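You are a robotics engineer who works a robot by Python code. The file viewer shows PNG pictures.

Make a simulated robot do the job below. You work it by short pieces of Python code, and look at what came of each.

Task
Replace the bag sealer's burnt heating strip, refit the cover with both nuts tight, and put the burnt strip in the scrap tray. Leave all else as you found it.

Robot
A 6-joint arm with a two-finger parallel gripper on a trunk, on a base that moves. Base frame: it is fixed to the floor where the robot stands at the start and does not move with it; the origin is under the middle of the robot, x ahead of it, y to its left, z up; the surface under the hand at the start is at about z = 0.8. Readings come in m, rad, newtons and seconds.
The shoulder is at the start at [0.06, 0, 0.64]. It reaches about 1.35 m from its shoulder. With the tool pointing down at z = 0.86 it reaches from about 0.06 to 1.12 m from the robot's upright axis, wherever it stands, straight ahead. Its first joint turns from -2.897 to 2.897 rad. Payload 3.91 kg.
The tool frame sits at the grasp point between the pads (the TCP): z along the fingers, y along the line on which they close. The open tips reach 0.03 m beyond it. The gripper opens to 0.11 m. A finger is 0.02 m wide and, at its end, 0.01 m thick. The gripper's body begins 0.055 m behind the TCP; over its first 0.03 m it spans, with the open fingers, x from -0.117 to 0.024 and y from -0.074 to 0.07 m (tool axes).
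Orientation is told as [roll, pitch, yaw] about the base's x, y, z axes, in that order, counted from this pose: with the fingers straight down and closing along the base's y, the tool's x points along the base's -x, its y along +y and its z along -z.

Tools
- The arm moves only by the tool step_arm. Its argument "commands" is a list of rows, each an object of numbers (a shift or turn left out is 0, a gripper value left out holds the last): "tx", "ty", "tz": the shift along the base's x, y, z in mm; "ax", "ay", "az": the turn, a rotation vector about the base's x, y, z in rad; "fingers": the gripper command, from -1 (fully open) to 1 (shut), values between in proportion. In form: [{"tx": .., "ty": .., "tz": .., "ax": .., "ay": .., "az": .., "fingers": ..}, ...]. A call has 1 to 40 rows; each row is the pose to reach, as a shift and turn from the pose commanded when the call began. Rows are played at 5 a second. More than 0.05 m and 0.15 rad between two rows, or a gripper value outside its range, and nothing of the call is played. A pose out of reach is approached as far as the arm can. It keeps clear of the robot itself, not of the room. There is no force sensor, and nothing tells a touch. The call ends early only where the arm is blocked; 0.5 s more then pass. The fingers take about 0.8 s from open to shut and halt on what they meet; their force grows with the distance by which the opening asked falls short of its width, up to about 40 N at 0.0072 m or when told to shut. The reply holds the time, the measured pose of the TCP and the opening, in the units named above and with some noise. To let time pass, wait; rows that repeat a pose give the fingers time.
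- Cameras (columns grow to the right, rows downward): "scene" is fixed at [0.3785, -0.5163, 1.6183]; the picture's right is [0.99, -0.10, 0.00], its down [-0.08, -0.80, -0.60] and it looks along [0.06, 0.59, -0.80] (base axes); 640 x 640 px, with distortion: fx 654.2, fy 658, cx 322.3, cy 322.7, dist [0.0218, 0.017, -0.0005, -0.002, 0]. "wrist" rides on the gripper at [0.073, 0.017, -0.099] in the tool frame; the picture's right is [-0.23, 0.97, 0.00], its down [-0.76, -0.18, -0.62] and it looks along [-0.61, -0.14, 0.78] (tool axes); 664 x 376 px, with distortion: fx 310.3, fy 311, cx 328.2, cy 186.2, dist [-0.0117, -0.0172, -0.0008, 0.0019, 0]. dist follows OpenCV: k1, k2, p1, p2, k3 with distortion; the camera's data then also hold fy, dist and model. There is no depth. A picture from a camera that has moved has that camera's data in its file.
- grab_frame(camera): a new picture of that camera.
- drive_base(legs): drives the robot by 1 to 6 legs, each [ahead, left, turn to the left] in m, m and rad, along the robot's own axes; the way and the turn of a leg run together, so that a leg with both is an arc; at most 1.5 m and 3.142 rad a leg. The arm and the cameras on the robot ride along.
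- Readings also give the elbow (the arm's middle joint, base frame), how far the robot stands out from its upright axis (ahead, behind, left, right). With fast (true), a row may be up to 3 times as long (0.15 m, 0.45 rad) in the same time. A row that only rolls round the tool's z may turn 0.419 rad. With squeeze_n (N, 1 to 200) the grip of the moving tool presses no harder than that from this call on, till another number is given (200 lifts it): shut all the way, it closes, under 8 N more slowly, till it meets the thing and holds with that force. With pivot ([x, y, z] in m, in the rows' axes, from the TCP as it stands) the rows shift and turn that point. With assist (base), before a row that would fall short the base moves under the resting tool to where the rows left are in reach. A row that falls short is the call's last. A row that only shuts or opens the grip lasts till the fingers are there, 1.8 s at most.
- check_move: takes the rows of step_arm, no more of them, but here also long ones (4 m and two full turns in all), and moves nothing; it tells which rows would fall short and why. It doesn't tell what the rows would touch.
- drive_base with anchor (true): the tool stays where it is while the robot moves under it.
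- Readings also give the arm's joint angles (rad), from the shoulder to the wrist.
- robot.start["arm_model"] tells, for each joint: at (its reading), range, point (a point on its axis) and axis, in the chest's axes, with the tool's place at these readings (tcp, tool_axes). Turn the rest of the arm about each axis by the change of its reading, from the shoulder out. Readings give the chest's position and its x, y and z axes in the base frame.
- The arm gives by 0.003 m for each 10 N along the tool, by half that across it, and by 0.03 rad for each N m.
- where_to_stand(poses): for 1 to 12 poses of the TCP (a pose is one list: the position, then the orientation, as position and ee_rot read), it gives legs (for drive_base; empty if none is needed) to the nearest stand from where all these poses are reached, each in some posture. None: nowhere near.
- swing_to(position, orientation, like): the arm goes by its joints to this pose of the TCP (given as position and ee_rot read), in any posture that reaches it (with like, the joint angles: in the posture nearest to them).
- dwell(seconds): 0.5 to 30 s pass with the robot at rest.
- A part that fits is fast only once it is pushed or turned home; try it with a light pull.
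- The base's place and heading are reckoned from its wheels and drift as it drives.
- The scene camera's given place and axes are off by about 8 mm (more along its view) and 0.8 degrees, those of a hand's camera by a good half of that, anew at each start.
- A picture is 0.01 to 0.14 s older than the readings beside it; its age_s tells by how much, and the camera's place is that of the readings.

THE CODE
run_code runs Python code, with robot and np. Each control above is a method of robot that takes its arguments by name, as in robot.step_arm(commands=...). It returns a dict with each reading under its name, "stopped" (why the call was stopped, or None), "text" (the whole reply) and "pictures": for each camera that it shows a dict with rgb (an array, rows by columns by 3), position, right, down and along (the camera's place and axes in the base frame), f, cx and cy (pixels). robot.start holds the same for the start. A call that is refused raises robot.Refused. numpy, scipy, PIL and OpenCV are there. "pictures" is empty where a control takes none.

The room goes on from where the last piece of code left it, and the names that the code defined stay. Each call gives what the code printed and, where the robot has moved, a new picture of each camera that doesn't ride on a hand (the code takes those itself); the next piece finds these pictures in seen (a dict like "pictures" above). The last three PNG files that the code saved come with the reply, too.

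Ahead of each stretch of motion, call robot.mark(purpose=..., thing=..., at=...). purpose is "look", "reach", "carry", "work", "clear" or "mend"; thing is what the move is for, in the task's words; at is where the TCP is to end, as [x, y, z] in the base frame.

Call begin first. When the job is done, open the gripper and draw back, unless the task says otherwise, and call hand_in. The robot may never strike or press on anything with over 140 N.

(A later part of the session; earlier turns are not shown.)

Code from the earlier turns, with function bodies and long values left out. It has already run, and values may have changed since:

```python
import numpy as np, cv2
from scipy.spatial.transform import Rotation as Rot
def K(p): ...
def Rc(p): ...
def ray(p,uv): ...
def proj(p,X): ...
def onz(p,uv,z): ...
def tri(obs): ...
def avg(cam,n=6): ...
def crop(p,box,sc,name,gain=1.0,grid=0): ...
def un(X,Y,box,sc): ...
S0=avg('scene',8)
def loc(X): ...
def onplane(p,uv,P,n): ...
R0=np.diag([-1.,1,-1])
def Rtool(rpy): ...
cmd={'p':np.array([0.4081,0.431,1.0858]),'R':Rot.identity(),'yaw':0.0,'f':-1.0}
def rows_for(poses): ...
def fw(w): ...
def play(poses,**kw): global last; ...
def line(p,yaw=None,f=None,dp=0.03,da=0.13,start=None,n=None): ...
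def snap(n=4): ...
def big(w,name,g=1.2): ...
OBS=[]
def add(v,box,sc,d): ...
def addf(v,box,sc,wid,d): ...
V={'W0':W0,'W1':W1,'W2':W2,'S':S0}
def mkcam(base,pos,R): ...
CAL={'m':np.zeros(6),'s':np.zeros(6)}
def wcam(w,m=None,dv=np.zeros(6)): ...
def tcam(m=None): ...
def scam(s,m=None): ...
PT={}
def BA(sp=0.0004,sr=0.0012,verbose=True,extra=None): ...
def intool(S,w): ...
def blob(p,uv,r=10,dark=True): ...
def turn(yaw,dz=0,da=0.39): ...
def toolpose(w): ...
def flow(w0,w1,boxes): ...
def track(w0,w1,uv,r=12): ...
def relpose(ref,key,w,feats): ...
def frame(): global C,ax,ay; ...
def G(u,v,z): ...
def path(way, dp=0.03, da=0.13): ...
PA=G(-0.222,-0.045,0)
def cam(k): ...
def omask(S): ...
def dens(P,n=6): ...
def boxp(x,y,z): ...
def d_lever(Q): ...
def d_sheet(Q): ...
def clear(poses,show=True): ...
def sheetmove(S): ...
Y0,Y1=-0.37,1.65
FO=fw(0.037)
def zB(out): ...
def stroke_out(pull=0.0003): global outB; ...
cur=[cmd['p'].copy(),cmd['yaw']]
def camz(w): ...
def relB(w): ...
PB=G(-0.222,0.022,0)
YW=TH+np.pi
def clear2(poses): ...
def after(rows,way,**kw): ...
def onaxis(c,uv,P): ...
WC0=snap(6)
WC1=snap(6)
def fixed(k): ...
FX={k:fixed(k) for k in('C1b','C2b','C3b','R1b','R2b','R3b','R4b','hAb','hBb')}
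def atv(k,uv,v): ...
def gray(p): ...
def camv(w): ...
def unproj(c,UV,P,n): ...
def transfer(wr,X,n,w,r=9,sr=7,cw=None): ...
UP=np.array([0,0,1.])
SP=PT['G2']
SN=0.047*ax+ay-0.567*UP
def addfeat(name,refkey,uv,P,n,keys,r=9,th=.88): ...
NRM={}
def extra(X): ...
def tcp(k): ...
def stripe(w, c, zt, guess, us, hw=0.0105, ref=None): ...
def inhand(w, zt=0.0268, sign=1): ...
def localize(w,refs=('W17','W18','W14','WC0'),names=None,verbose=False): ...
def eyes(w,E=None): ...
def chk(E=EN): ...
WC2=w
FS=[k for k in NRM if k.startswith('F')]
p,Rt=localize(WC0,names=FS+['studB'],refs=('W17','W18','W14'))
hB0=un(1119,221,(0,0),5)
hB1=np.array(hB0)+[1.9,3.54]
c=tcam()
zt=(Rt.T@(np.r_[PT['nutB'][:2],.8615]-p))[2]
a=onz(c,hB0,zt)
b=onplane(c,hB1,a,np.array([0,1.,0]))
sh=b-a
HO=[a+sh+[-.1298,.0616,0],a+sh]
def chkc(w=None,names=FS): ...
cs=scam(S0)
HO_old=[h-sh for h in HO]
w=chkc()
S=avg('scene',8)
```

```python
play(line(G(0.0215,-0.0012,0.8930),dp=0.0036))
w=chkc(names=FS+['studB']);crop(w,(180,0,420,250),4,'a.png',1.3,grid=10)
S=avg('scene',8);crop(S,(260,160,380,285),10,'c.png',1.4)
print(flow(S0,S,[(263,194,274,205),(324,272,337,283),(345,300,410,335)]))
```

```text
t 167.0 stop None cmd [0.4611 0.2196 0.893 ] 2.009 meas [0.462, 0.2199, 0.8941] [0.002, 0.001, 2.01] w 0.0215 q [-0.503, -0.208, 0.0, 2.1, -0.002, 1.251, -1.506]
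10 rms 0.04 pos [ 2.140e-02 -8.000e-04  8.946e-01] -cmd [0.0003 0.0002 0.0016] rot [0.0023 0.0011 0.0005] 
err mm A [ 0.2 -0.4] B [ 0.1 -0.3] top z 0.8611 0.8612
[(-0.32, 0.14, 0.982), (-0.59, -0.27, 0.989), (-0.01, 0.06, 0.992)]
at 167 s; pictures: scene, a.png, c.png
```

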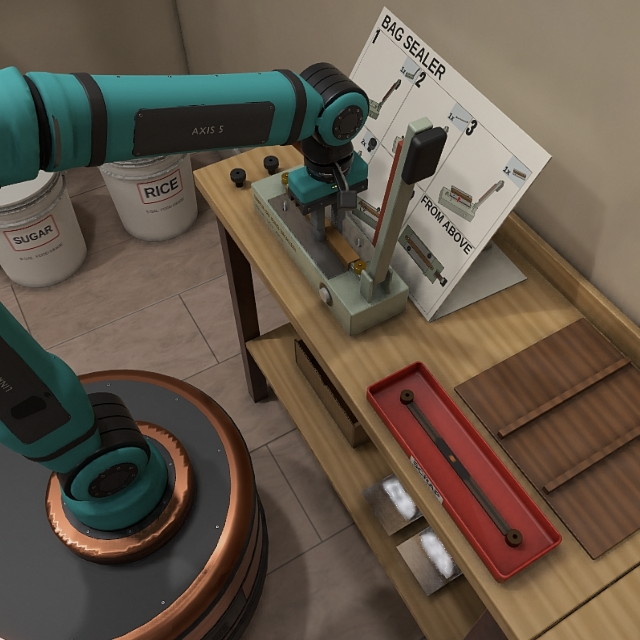

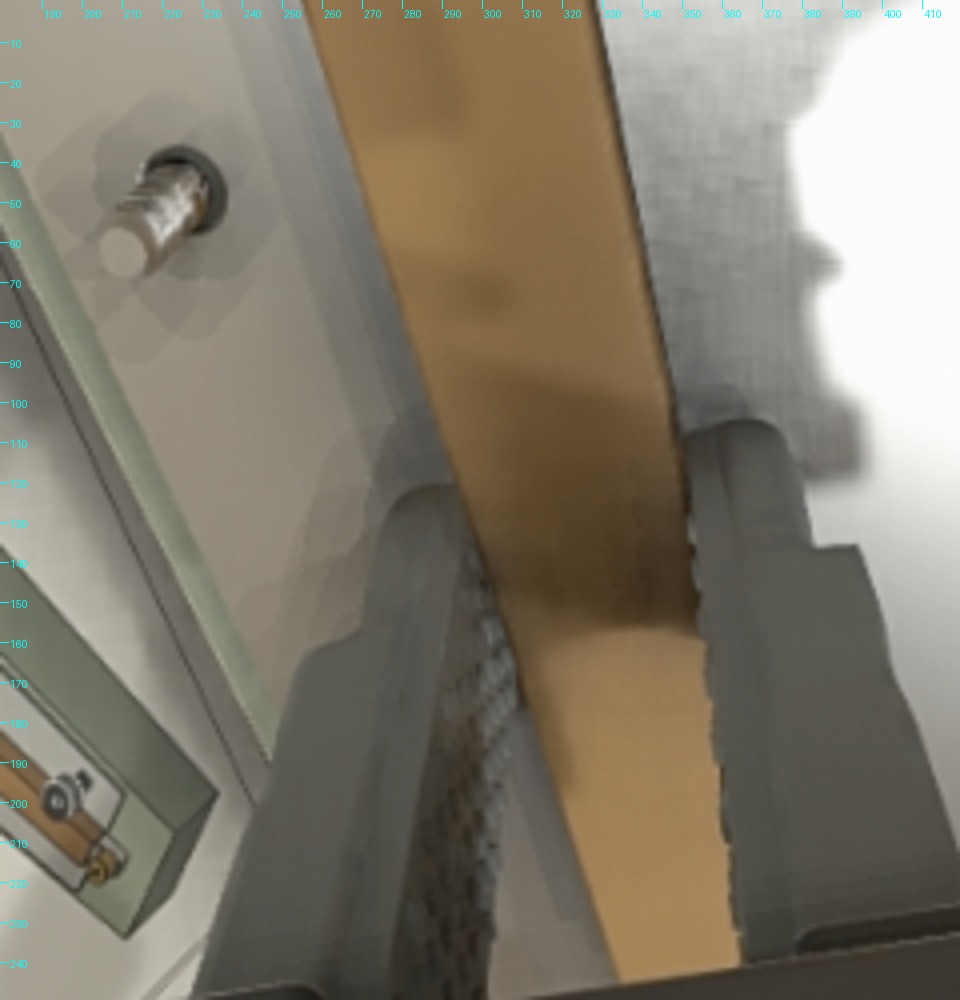

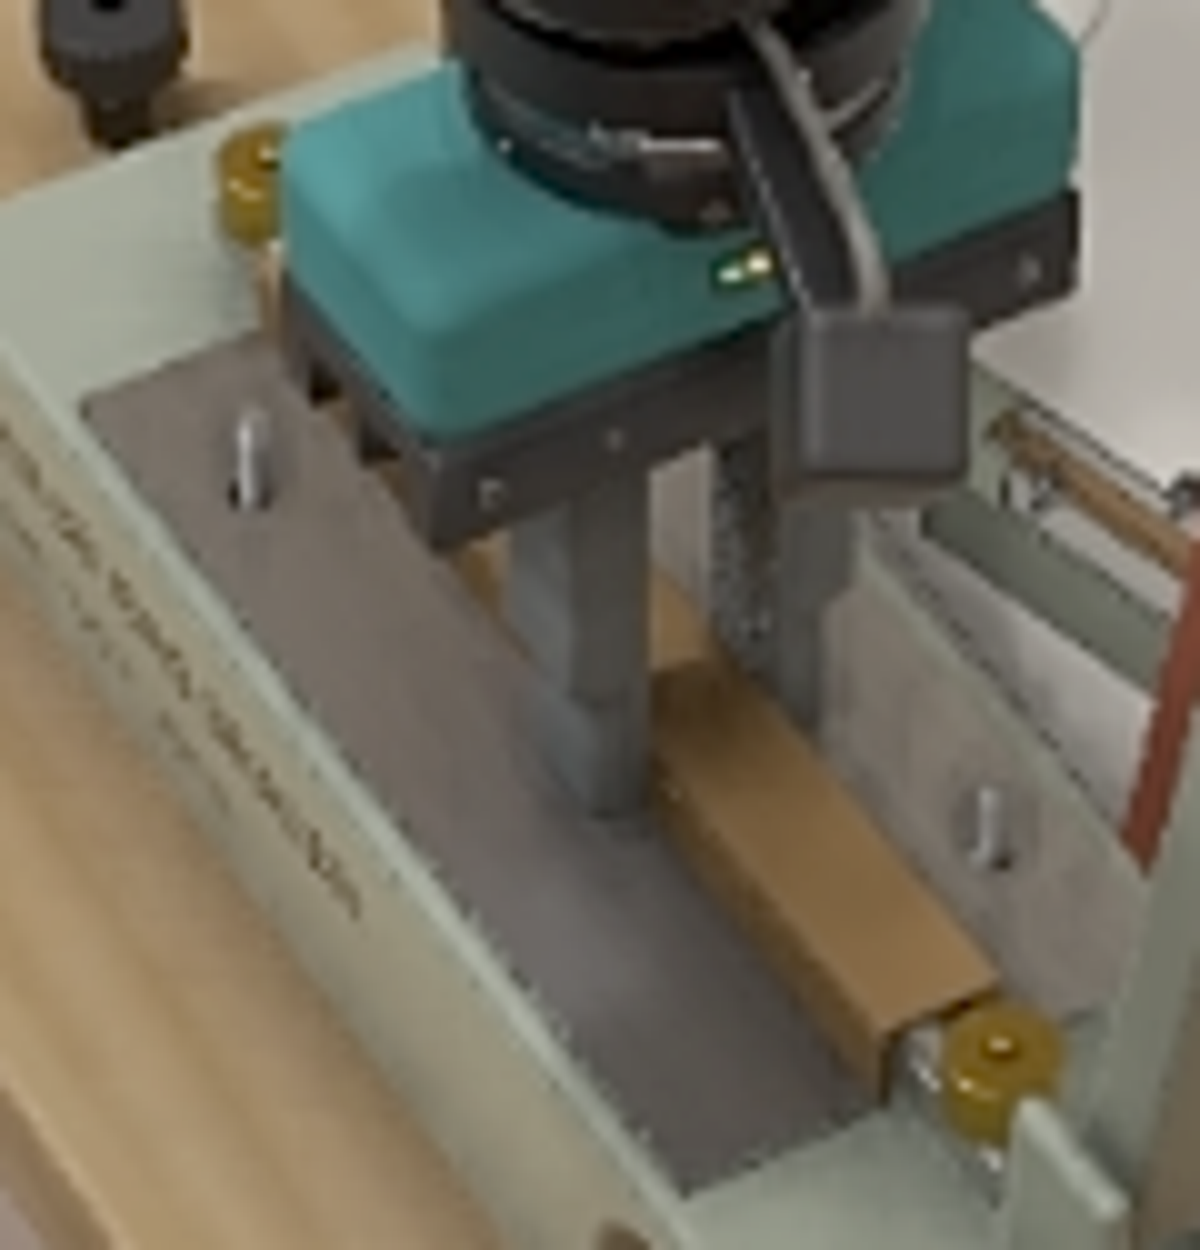

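```python
p1=cmd['p']+[0,0,.0012]
GB=PB+[0,0,.8468]
r1=[(p1,cmd['yaw'],fw(.026)),(p1,cmd['yaw'],fw(.036))]
r2=after(r1,[(p1+[0,0,.026],YW,None),(G(-0.02,0.002,0.948),1.97,None),(G(-0.13,0.014,0.948),1.85,fw(.042)),(G(-0.21,0.021,0.915),1.76,None),(GB+[0,0,.028],1.75,None)],dp=0.03)
clear2(r1+r2)
robot.mark(purpose='clear',thing='cover',at=(p1+[0,0,.026]).tolist())
play(r1+r2[:1])
robot.mark(purpose='reach',thing='right cover nut',at=GB.tolist())
play(r2[1:])
w=snap(6);V['W21']=w;big(w,'a.png',1.3)
c=wcam(w);S=avg('scene',6)
for P in(PB,PA):
    pr=proj(c,P+[0,0,.8285])[0];b,ar=blob(w,pr,11);print(pr,b,(onz(c,b,.8285)-P).round(4))
crop(w,(260,0,560,200),4,'b.png',1.3,grid=10)
```

```text
{('cam', 'lever'): (0.0393, 0, 2.01)}
forearm-lever (0.105, 2)
t 168.1 stop None cmd [0.4611 0.2196 0.9195] 2.01 meas [0.4599, 0.2188, 0.9184] [0.002, 0.001, 2.01] w 0.0365 q [-0.503, -0.218, 0.0, 2.061, -0.002, 1.3, -1.508]
t 170.6 stop None cmd [0.3787 0.4499 0.8748] 1.75 meas [0.3786, 0.4494, 0.8746] [0.003, -0.003, 1.75] w 0.0416 q [-0.956, -0.042, 0.0, 1.977, 0.002, 1.204, -0.796]
[328.45101047 116.96891269] [328.45852961 117.91490837] [0.000e+00 5.000e-04 8.285e-01]
[468.44327687  49.58594007] [467.7605948   49.79107807] [3.000e-04 1.000e-04 8.285e-01]
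at 171 s; pictures: scene, a.png, b.png
```

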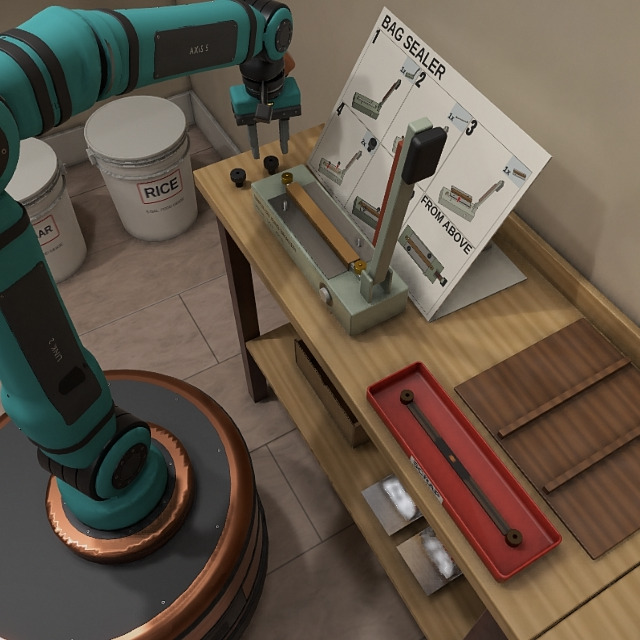

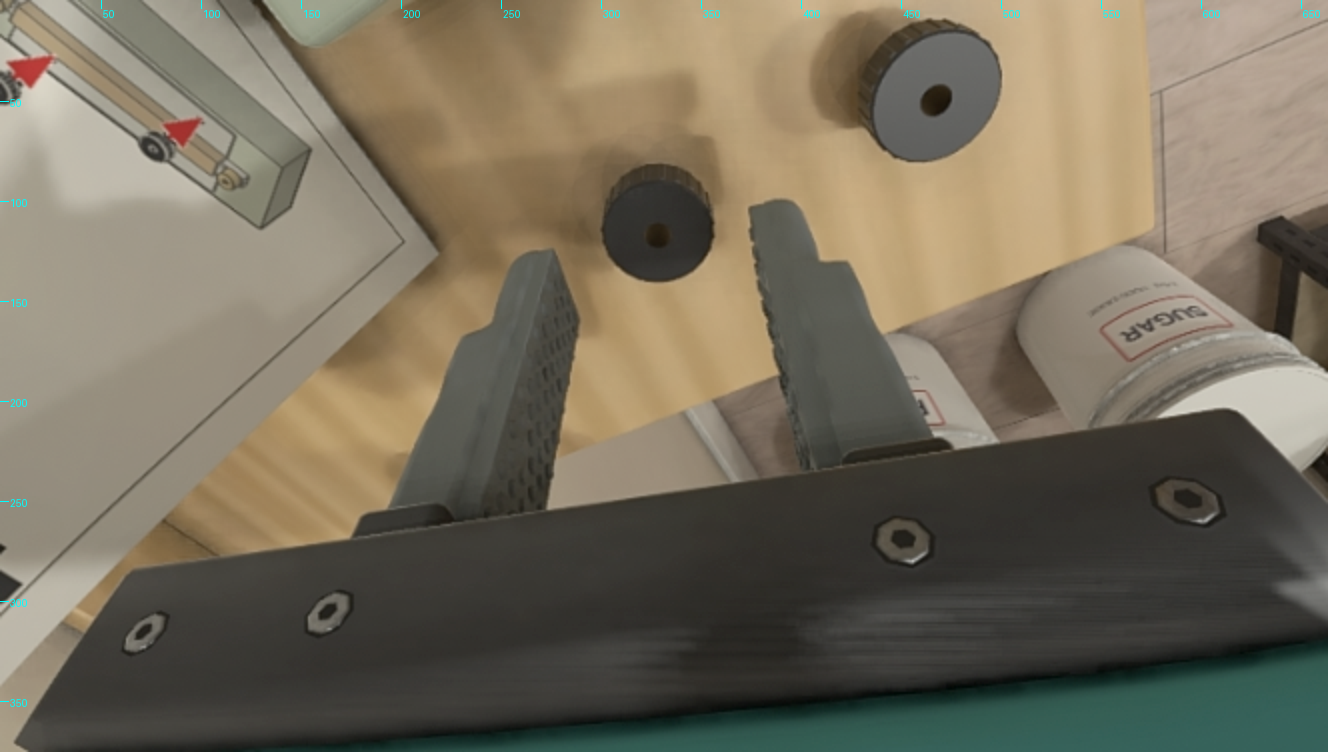

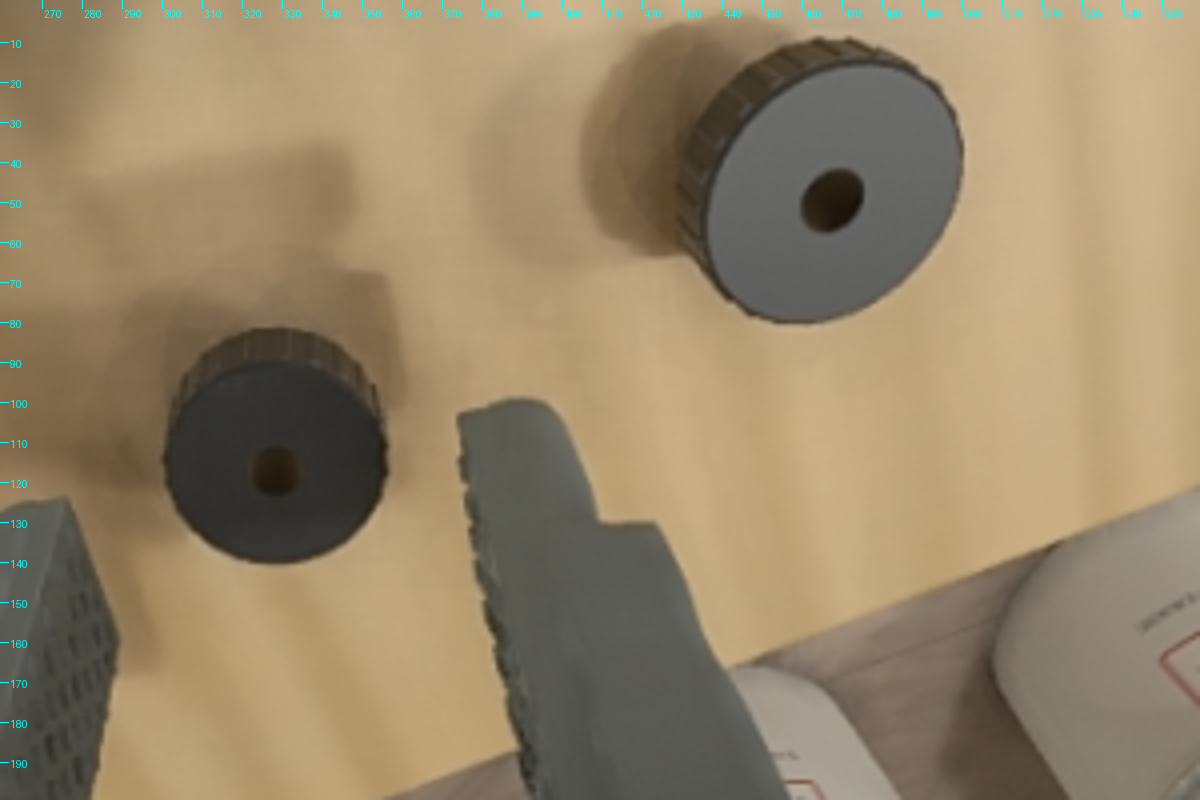

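```python
GB=PB+[0,0.0003,.8472]
play(line(GB,dp=0.01)+[(GB,1.75,fw(.03)),(GB,1.75,1.0)])
wg=snap(6);print(camz(wg),blob(wg,(328,146),14))
HB=np.r_[0.5085,0.1938,0.933]
rows=path([(GB+[0,0,.03],1.75,None),(G(-0.208,0.021,0.93),1.75,None),(G(-0.13,0.018,0.955),1.72,None),(G(0.02,0.026,0.955),1.65,None),(HB+[-.002,.004,.012],1.65,None),(HB+[0,0,.003],1.65,None)],dp=0.03)+[(HB,1.65,1.)]
clear2(rows)
robot.mark(purpose='carry',thing='right cover nut',at=[0.5085,0.1938,0.914])
play(rows)
w=snap(8);V['WB2']=w;big(w,'a.png',1.3);print(camz(w),blob(w,(328,146),14))
ks=['W12','W14','WC0','WC1','W17','W18','W10','W11','WB1','WB2']
for i,uv in enumerate([(88,81),(185,122),(195,155),(228,151),(194,192),(75,39),(58,67),(110,33),(270,116),(5,22),(30,205),(70,230),(100,255)]):
    addfeat('H%d'%i,'W13',uv,SP,SN,ks)
OBS.append(('W13','nutB1',blob(V['W13'],(328,146),14)[0]));OBS.append(('none','nutB1',np.zeros(2)));PT['nutB1']=PT['nutB']+[0,0,.0003]
OBS.append(('WB1','nutB2',blob(V['WB1'],(328,146),14)[0]));OBS.append(('none','nutB2',np.zeros(2)));PT['nutB2']=PT['nutB']+[0,0,.0012]
def extra(X):
    o=[(X[k]-FX[k])/0.001 for k in FX]+[(X['studB']-X['nutB'])[:2]/.0002,(X['nutB1']-X['nutB']-[0,0,.0003])/.0001,(X['nutB2']-X['nutB']-[0,0,.0012])/.0001]
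    return np.concatenate(o)
BA(sp=0.0007,sr=0.002,extra=extra,verbose=False)
print(PT['nutB'],PT['studB'],PT['nutA'],CAL['m'].round(4))
for k in('W13','WB1','WB2'):
    p,Rt=tcp(k);print(k,p.round(4),(p-V[k]['cmd'][0]).round(4),(Rot.from_matrix(Rt@R0).as_euler('xyz')-[0,0,V[k]['cmd'][1]]).round(4),(Rt.T@(PT['nutB']-p)).round(4))
crop(w,(260,40,400,190),7,'b.png',1.8,grid=10)
S=avg('scene',8);crop(S,(330,200,390,275),14,'c.png',1.6)
```

```text
t 172.2 stop None cmd [0.3787 0.4502 0.8472] 1.75 meas [0.3785, 0.4514, 0.8475] [0.005, -0.002, 1.75] w 0.026 q [-0.956, -0.024, 0.0, 2.012, 0.002, 1.154, -0.796]
[0.3778 0.4504 0.8464] (array([328.86604021, 146.38986014]), np.float64(120.42105263157895))
{('cam', 'lever'): (0.0134, 13, 1.65)}
forearm-lever (0.063, 12)
t 175.4 stop None cmd [0.5085 0.1938 0.933 ] 1.65 meas [0.5098, 0.1946, 0.9327] [0.002, 0.002, 1.651] w 0.0259 q [-0.41, -0.168, 0.0, 1.991, -0.002, 1.319, -1.243]
[0.5091 0.1923 0.9326] (array([328.7686893, 145.9837833]), np.float64(165.04411764705884))
H0 ['WB1', 'WB2']
H1 ['W10', 'WB1', 'WB2']
H2 ['W12', 'W14', 'WC0', 'WC1', 'W17', 'W18', 'WB1', 'WB2']
H3 ['W12', 'W14', 'WC0', 'WC1', 'W17', 'W18', 'WB1', 'WB2']
H4 ['W14', 'WC0', 'WC1', 'W17', 'W18', 'W11', 'WB1', 'WB2']
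H5 ['WC0', 'WB1', 'WB2']
H6 ['W12', 'W18', 'WB1', 'WB2']
H7 ['W12', 'W10', 'W11', 'WB1', 'WB2']
H8 []
H9 ['W12']
H10 ['WB1', 'WB2']
H11 ['WB1', 'WB2']
H12 ['WB1', 'WB2']
[0.50866712 0.1937232  0.89058104] [0.50859873 0.19377348 0.87882179] [0.39763226 0.28522481 0.89061367] [-0.0065 -0.0012  0.0068  0.0054 -0.0025 -0.0025]
W13 [0.509  0.1934 0.9098] [ 0.0005 -0.0003 -0.0014] [ 0.003   0.003  -0.0011] [-0.0004  0.0003  0.0192]
WB1 [0.5087 0.1939 0.9117] [ 0.      0.0001 -0.0004] [0.0002 0.0021 0.0038] [0.0001 0.0001 0.0211]
WB2 [0.509  0.1946 0.9326] [ 0.0005  0.0008 -0.0004] [0.0027 0.0002 0.0005] [0.0009 0.0003 0.042 ]
at 175 s; pictures: scene, a.png, b.png, c.png
```

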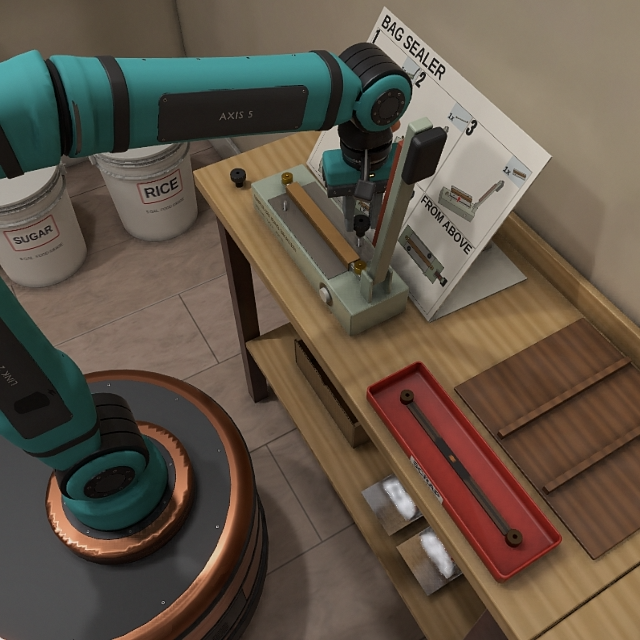

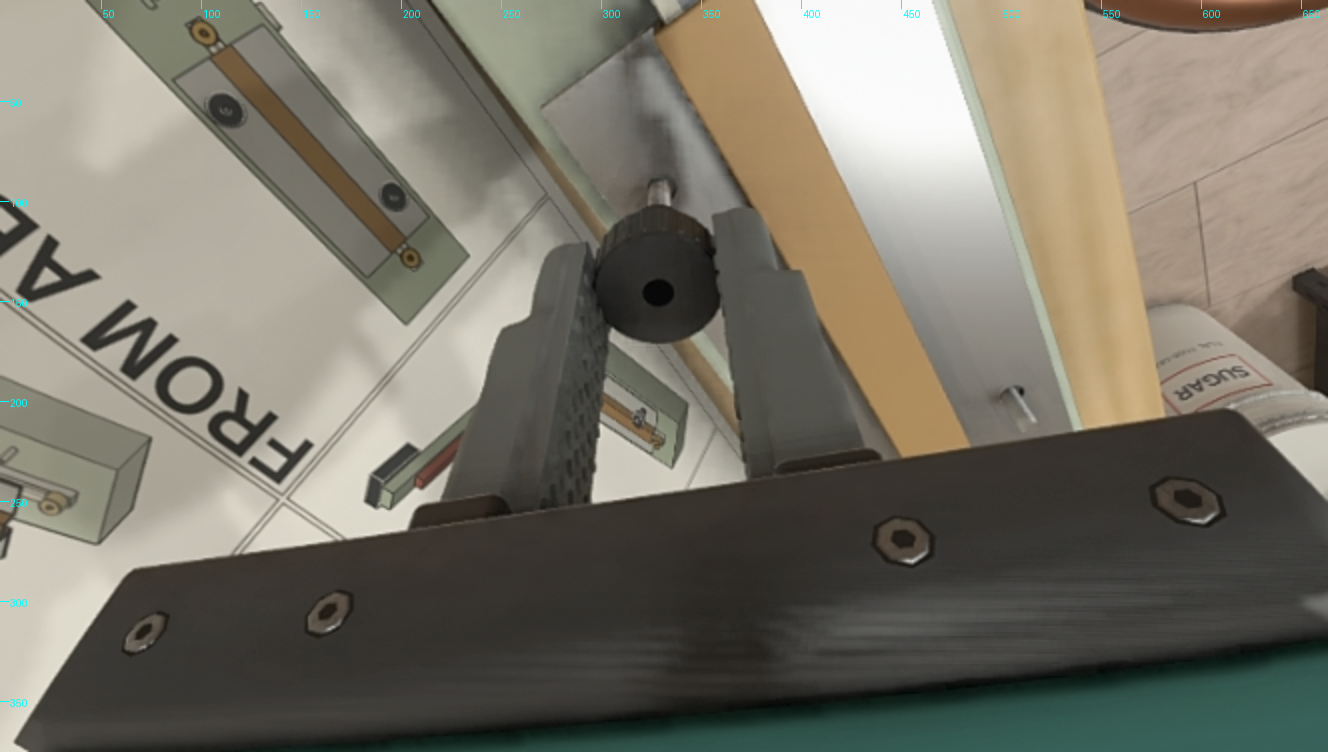

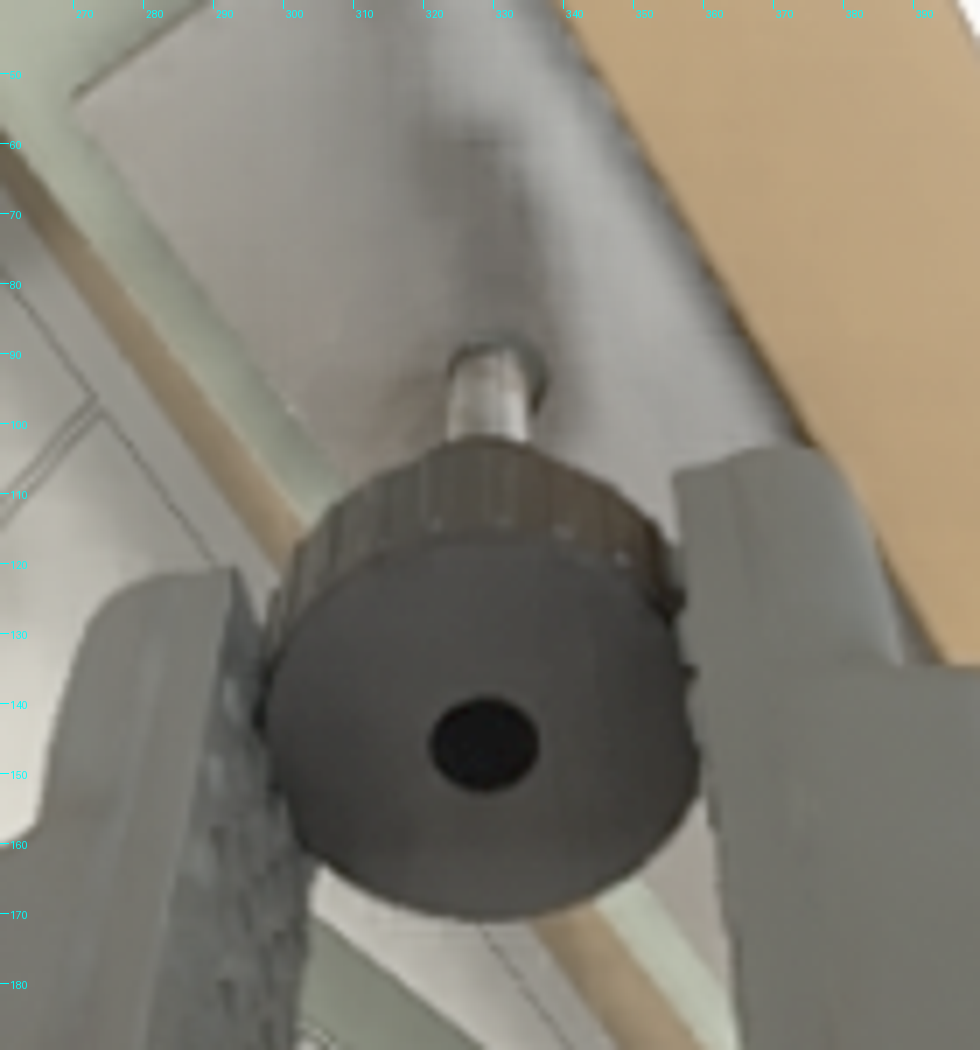

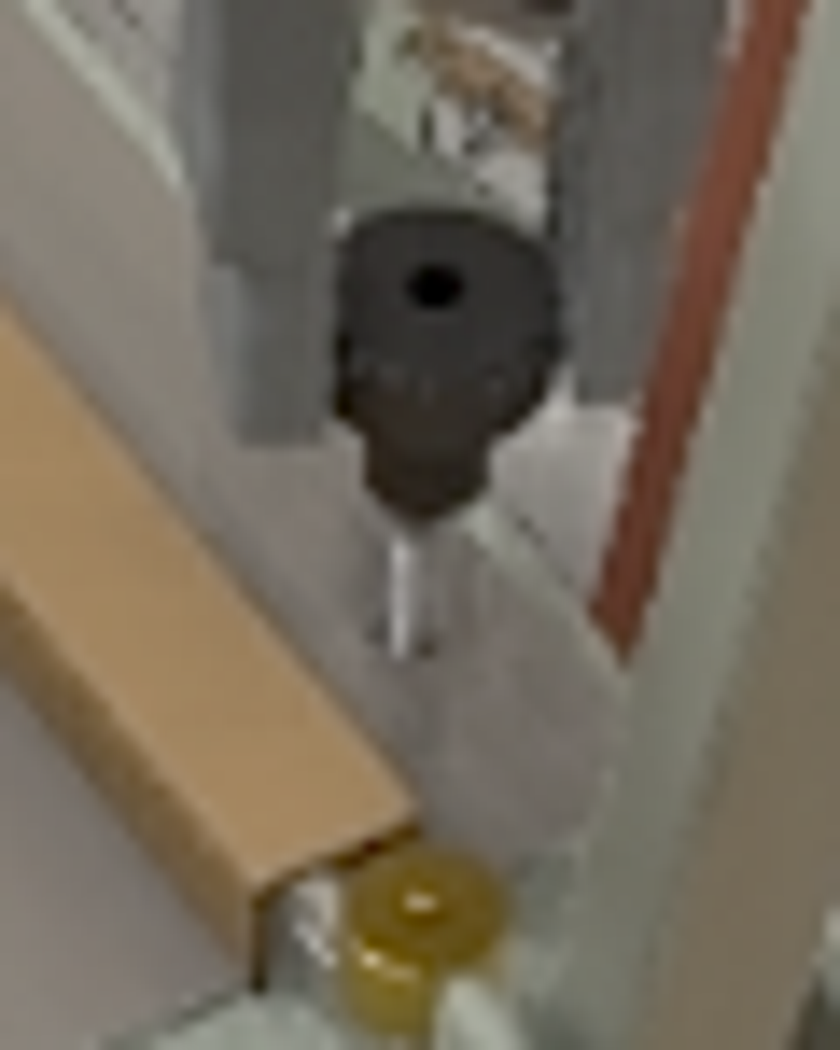

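```python
HS=[k for k in NRM if k[0]=='H']+['F0','F1','F2']
def chkn(key='nutB',names=HS,refs=('WB2','WB1','W13'),zt=.0187,n=6):
    w=snap(n);p,Rt=localize(w,names=names,refs=refs);b,_=blob(w,(328.5,146),14);c=wcam(w,dv=w['dv'])
    print('blob',b.round(2),'stud in tool',((Rt.T@(PT[key]-p))[:2]*1000).round(2),'nut top on axis',onaxis(c,b,PT[key]).round(4),'yaw',last['ee_rot'][2],'w',last['grip_width']);return w
robot.mark(purpose='work',thing='right cover nut',at=[0.5085,0.1937,0.910])
P=np.array([0.5084,0.1935,0.9295])
play([(P,1.65,1.),(P+[0,0,-.002],1.65,1.),(P+[0,0,-.004],1.65,1.),(P+[0,0,-.0065],1.65,1.)])
w=chkn();crop(w,(260,40,400,190),6,'b.png',1.8,grid=10)
```

```text
t 176.5 stop None cmd [0.5084 0.1935 0.923 ] 1.65 meas [0.508, 0.1935, 0.9241] [0.002, 0.002, 1.651] w 0.0259 q [-0.408, -0.166, 0.0, 2.009, 0.0, 1.302, -1.243]
14 rms 0.06 pos [0.0648 0.0307 0.9228] -cmd [-0.      0.0004 -0.0002] rot [ 0.0026 -0.0004  0.0001] 
blob [328.77 145.92] stud in tool [ 0.2  -0.34] nut top on axis [0.5084 0.1938 0.9037] yaw 1.651 w 0.0259
at 176 s; pictures: scene, b.png
```

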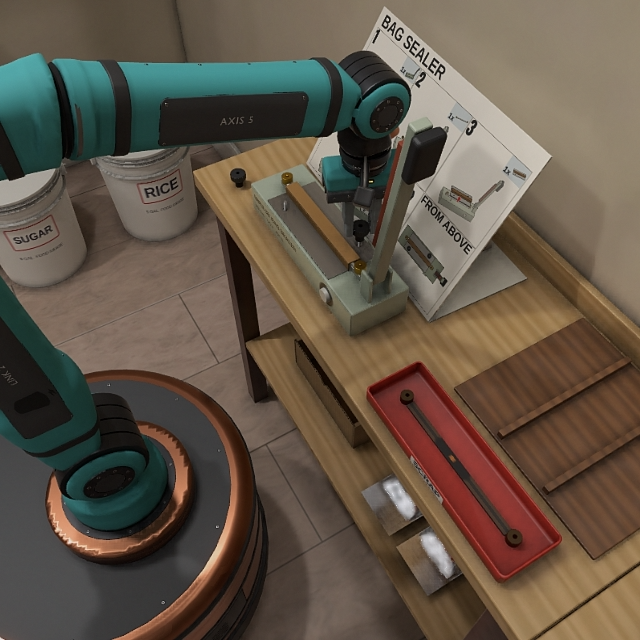

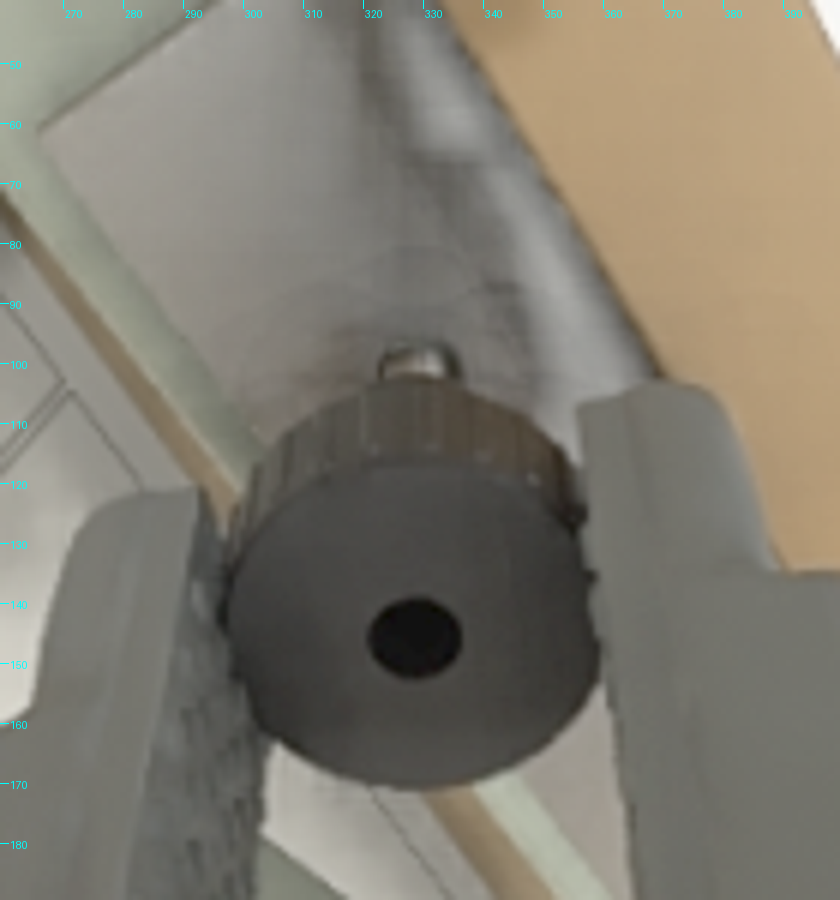

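```python
P=np.array([0.5086,0.1937,0.9117])
play(line(P,dp=0.003))
w=chkn();crop(w,(260,40,400,190),6,'b.png',1.8,grid=10)
```

```text
t 177.5 stop None cmd [0.5086 0.1937 0.9117] 1.65 meas [0.5093, 0.1935, 0.9131] [0.002, 0.001, 1.651] w 0.0259 q [-0.408, -0.161, 0.0, 2.023, 0.0, 1.283, -1.243]
14 rms 0.06 pos [0.0648 0.0313 0.9131] -cmd [0.0002 0.0005 0.0014] rot [ 0.0027 -0.0015  0.001 ] 
blob [328.79 145.87] stud in tool [0.47 0.15] nut top on axis [0.5088 0.1937 0.8946] yaw 1.651 w 0.0259
at 177 s; pictures: scene, b.png
```

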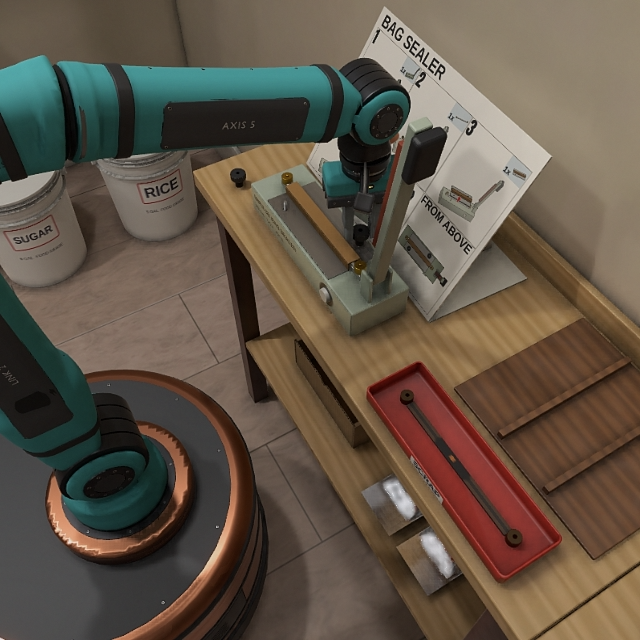

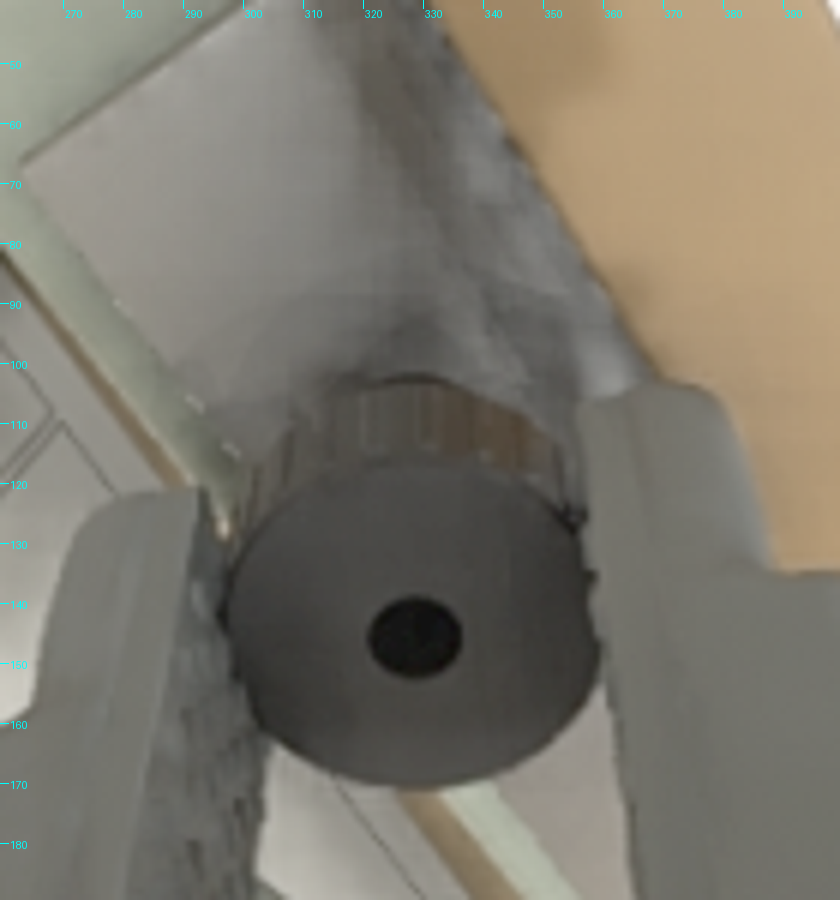

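```python
NBxy=np.array([0.5086,0.1937]);inB=0.
def zin(a): return max(0.8946-a/(2*np.pi)*0.001,0.8906)+0.0198
def stroke_in(y1=Y0,push=0.0007,first=False):
    global inB
    rows=[]
    if not first:
        P=np.r_[NBxy,zin(inB)];y=cur[1]
        rows=[(cur[0],y,FO)]+line(P,Y1,FO,da=.41,start=(cur[0],y,FO))+[(P,Y1,1.)]
    else: P=cur[0]
    inB+=Y1-y1;P2=np.r_[NBxy,zin(inB)-push]
    rows+=line(P2,y1,1.,da=.41,start=(P,Y1,1.));cur[:]=[P2,y1];return rows
cur=[cmd['p'].copy(),cmd['yaw']]
rows=stroke_in(push=0.0025,first=True)+stroke_in(push=.001)+stroke_in();clear(rows)
play(rows);print(inB/2/np.pi)
ks=['W10','W9','W12','W0','W1']
big(V['W11'],'b.png',1.2)
w=snap(6);big(w,'a.png',1.2);WI1=w
```

```text
{('housing', 'lever'): (0.0135, 4, -0.37), ('housing', 'sheet'): (0.0056, 1, 0.84), ('cam', 'lever'): (0.0106, 22, 1.65), ('body', 'lever'): (0.0258, 2, 0.44)}
t 185.4 stop None cmd [0.5086 0.1937 0.9127] -0.37 meas [0.5101, 0.1936, 0.9137] [-0.003, 0.002, -0.375] w 0.0259 q [-0.408, -0.162, 0.0, 2.021, 0.0, 1.283, 0.782]
0.9644789551368859
at 185 s; pictures: scene, b.png, a.png
```

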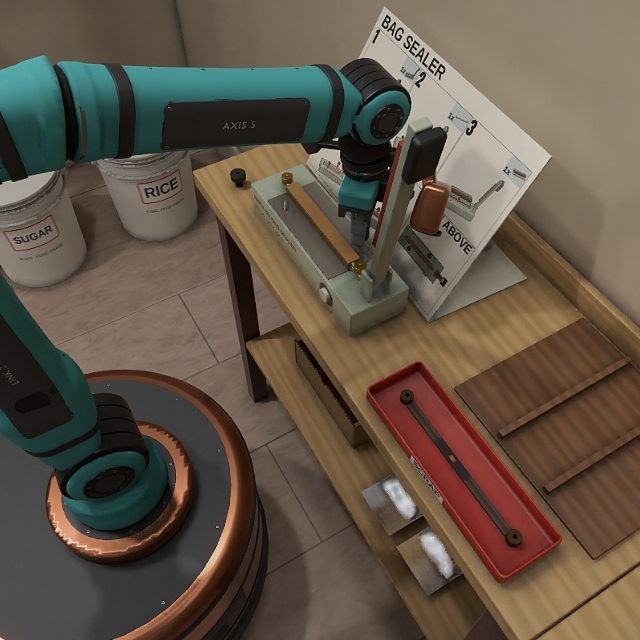

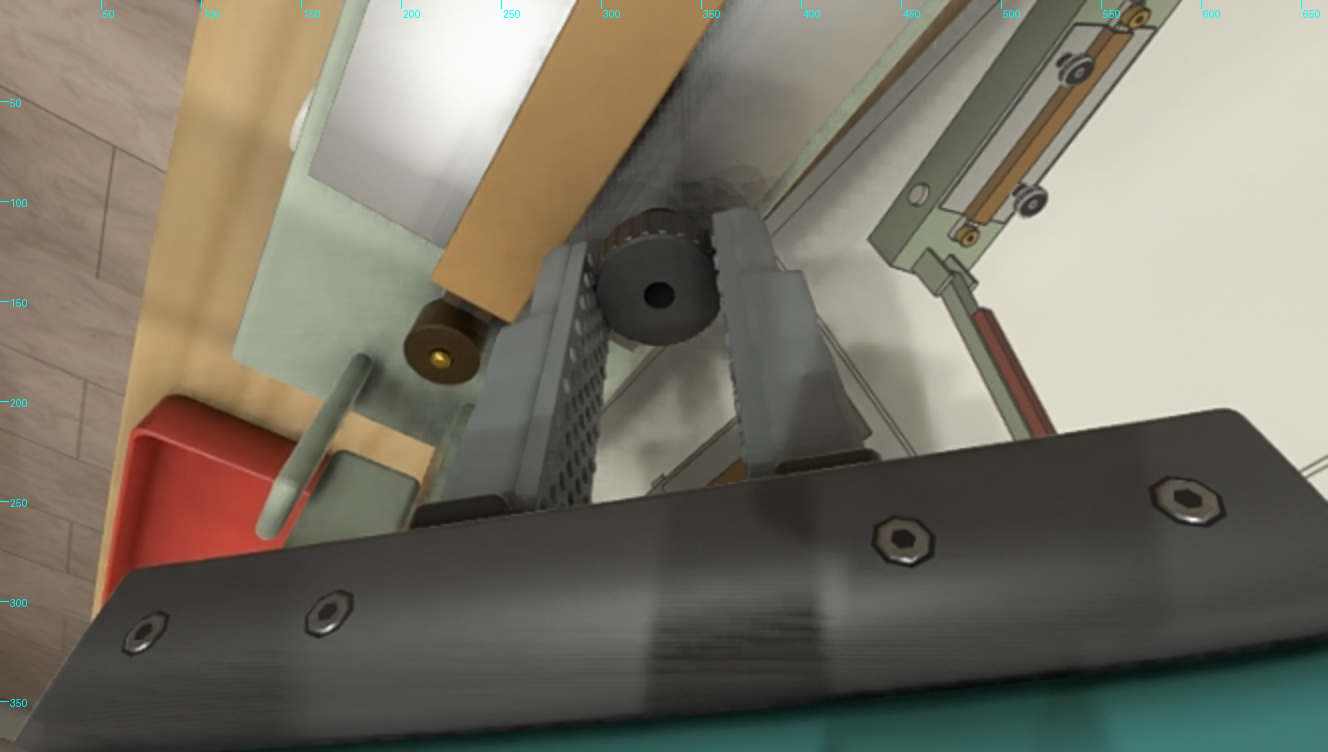

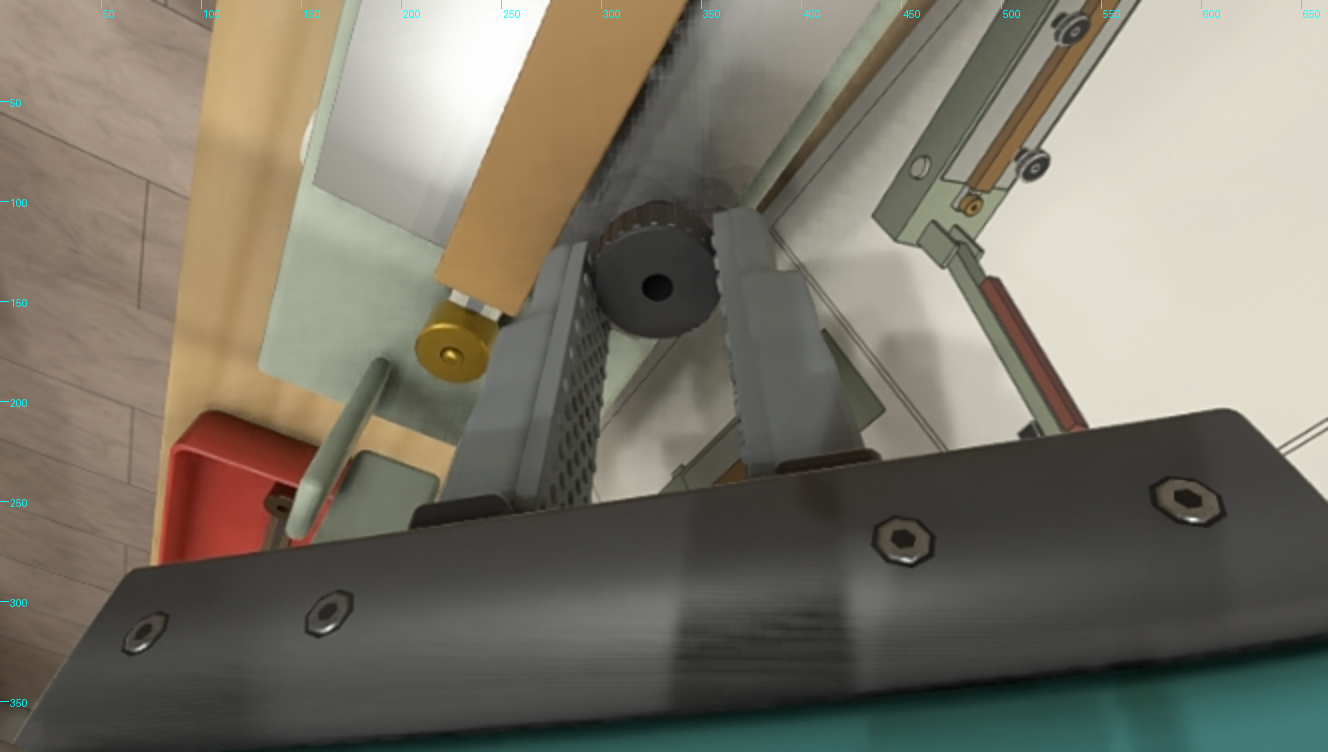

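```python
for i,uv in enumerate([(538,34),(516,100),(484,118),(459,97),(435,119),(492,156),(474,140)]):
    addfeat('J%d'%i,'W11',uv,SP,SN,['W10','W9','W12','W17','W18','W14'])
addfeat('Jb','W11',(117,178),np.array([0,0,.859]),UP,['W10','W9'],r=9,th=.8)
addfeat('Jc','W11',(181,179),np.array([0,0,.8594]),UP,['W10','W9'],r=8,th=.8)
BA(sp=0.0007,sr=0.002,extra=extra,verbose=False)
JS=[k for k in NRM if k[0]=='J']
def nuth(w,key='nutB',names=JS,refs=('W11','W10')):
    p,Rt=localize(w,names=names,refs=refs);b,_=blob(w,(328.5,145),14);c=wcam(w,dv=w['dv'])
    print('blob',b.round(2),'stud in tool',((Rt.T@(PT[key]-p))[:2]*1000).round(2),'nut top on axis',onaxis(c,b,PT[key]).round(4))
nuth(V['W11'],refs=('W10','W11'));nuth(WI1)
```

```text
J0 ['W10', 'W12', 'W17', 'W18', 'W14']
J1 ['W10', 'W17', 'W18', 'W14']
J2 ['W10', 'W17', 'W18', 'W14']
J3 ['W10', 'W9', 'W17', 'W18', 'W14']
J4 ['W10', 'W9', 'W17', 'W18', 'W14']
J5 ['W10', 'W17', 'W18', 'W14']
J6 ['W10', 'W18']
Jb []
Jc ['W10', 'W9']
8 rms 0.01 pos [0.0644 0.0303 0.9103] -cmd [-0.0006  0.0004 -0.0005] rot [ 0.002  -0.001  -0.0015] 
blob [328.93 147.02] stud in tool [-0.83 -0.15] nut top on axis [0.5086 0.1936 0.8905]
8 rms 0.05 pos [0.0656 0.0316 0.914 ] -cmd [ 0.0009 -0.0001  0.0012] rot [-0.0015  0.0022 -0.0013] 
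blob [328.11 143.1 ] stud in tool [ 0.78 -0.17] nut top on axis [0.5086 0.1937 0.8936]
at 185 s; pictures: none, as the robot has not moved
```

```python
play(stroke_in()+stroke_in()+stroke_in())
play(stroke_in()+stroke_in()+stroke_in())
play(stroke_in()+stroke_in());print(inB/2/np.pi)
w=snap(6);nuth(w);big(w,'a.png',1.2);WI2=w
S=avg('scene',4);print(sheetmove(S),flow(S0,S,[(345,300,410,335),(248,178,270,215)]))
```

```text
t 195.6 stop None cmd [0.5086 0.1937 0.9118] -0.37 meas [0.5098, 0.1949, 0.9131] [-0.001, 0.0, -0.373] w 0.0261 q [-0.408, -0.162, 0.0, 2.025, -0.002, 1.278, 0.782]
t 205.8 stop None cmd [0.5086 0.1937 0.9108] -0.37 meas [0.5106, 0.1929, 0.9111] [-0.003, 0.002, -0.375] w 0.0256 q [-0.408, -0.161, 0.0, 2.025, -0.002, 1.278, 0.782]
t 212.8 stop None cmd [0.5086 0.1937 0.9102] -0.37 meas [0.5093, 0.1945, 0.9117] [0.002, 0.002, -0.369] w 0.0264 q [-0.408, -0.162, 0.0, 2.028, 0.002, 1.274, 0.775]
3.5364228355019143
8 rms 0.05 pos [0.0651 0.031  0.9108] -cmd [0.0001 0.0001 0.0007] rot [0.0016 0.0018 0.0018] 
blob [328.45 145.54] stud in tool [ 0.02 -0.11] nut top on axis [0.5086 0.1936 0.8912]
[(0.03, -0.02, 0.998), (0.1, -1.86, 0.532), (0.55, -0.34, 0.904), (0.01, 0.0, 0.999)] [(-0.26, 0.08, 0.993), (0.85, 1.03, 0.887)]
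at 213 s; pictures: scene, a.png
```

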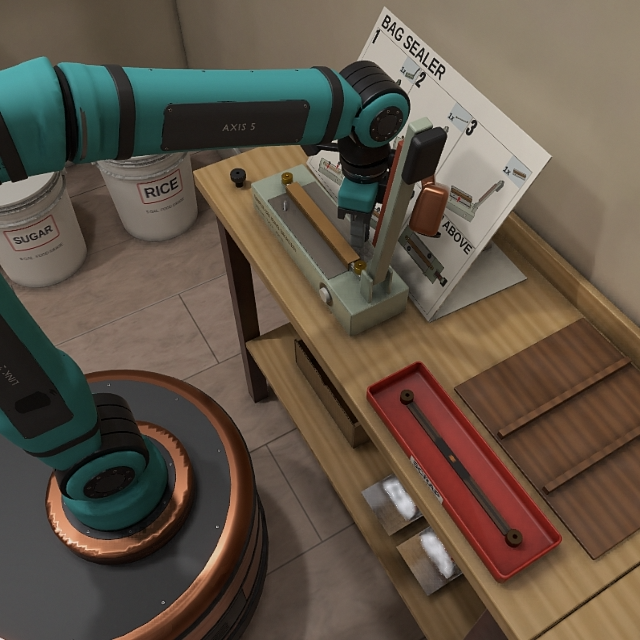

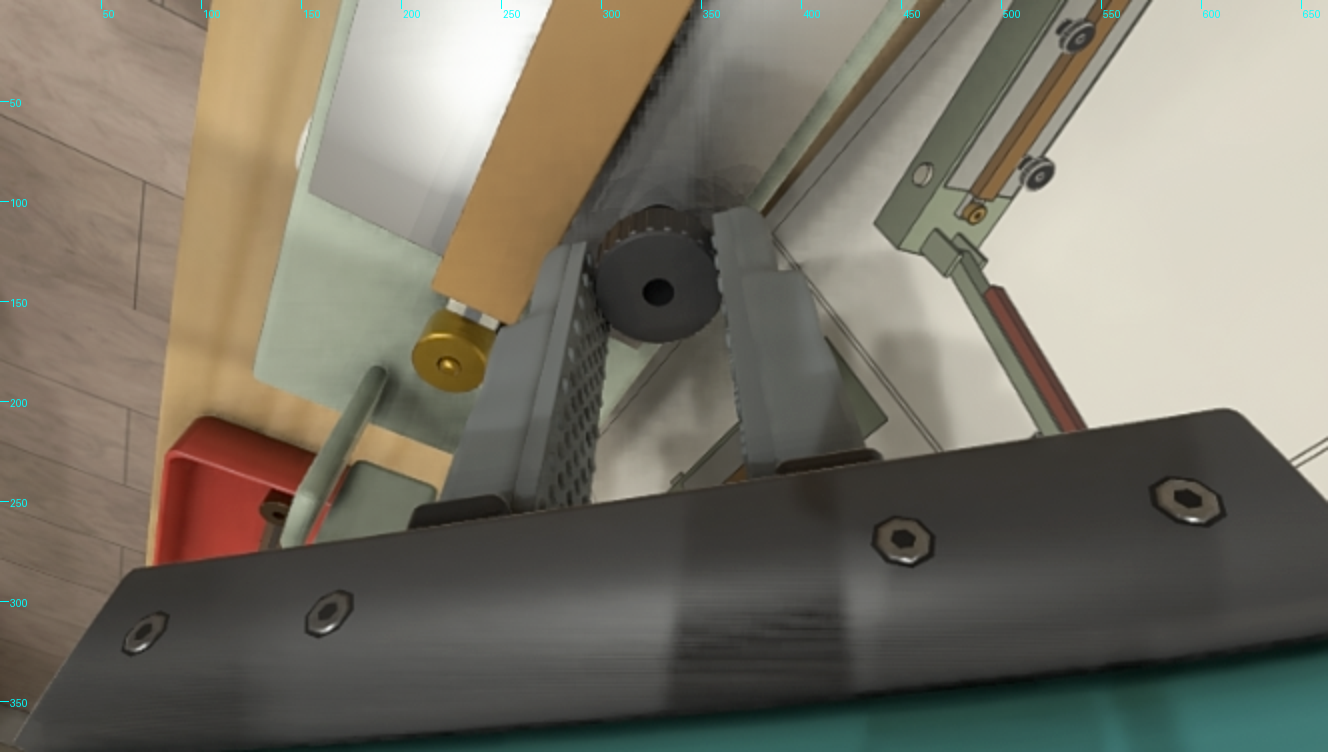

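```python
def sealer(): 
    S=avg('scene',4);print('sealer',flow(S0,S,[(345,312,365,337),(395,285,412,320),(248,180,260,198),(315,283,335,308),(405,115,450,185)]));return S
sealer()
play(stroke_in());print(inB/2/np.pi)
w=snap(6);nuth(w);WI3=w;S=sealer();crop(w,(270,85,390,185),8,'a.png',2.0)
```

```text
sealer [(-0.12, 0.18, 0.976), (-4.04, 2.66, 0.877), (3.22, 4.51, 0.822), (0.02, 0.0, 0.959), (0.1, 0.16, 0.955)]
t 216.6 stop None cmd [0.5086 0.1937 0.9098] -0.37 meas [0.5097, 0.1944, 0.9115] [0.0, -0.002, -0.367] w 0.0257 q [-0.408, -0.162, 0.0, 2.028, 0.0, 1.271, 0.777]
3.857915820547543
8 rms 0.05 pos [0.0655 0.0314 0.9109] -cmd [ 0.0006 -0.0001  0.001 ] rot [ 0.0011 -0.0007  0.0017] 
blob [328.25 144.38] stud in tool [ 0.6  -0.13] nut top on axis [0.5086 0.1937 0.8913]
sealer [(-0.12, 0.19, 0.976), (-4.06, 2.64, 0.876), (3.24, 4.53, 0.821), (0.02, -0.01, 0.958), (0.09, 0.13, 0.957)]
at 217 s; pictures: scene, a.png
```

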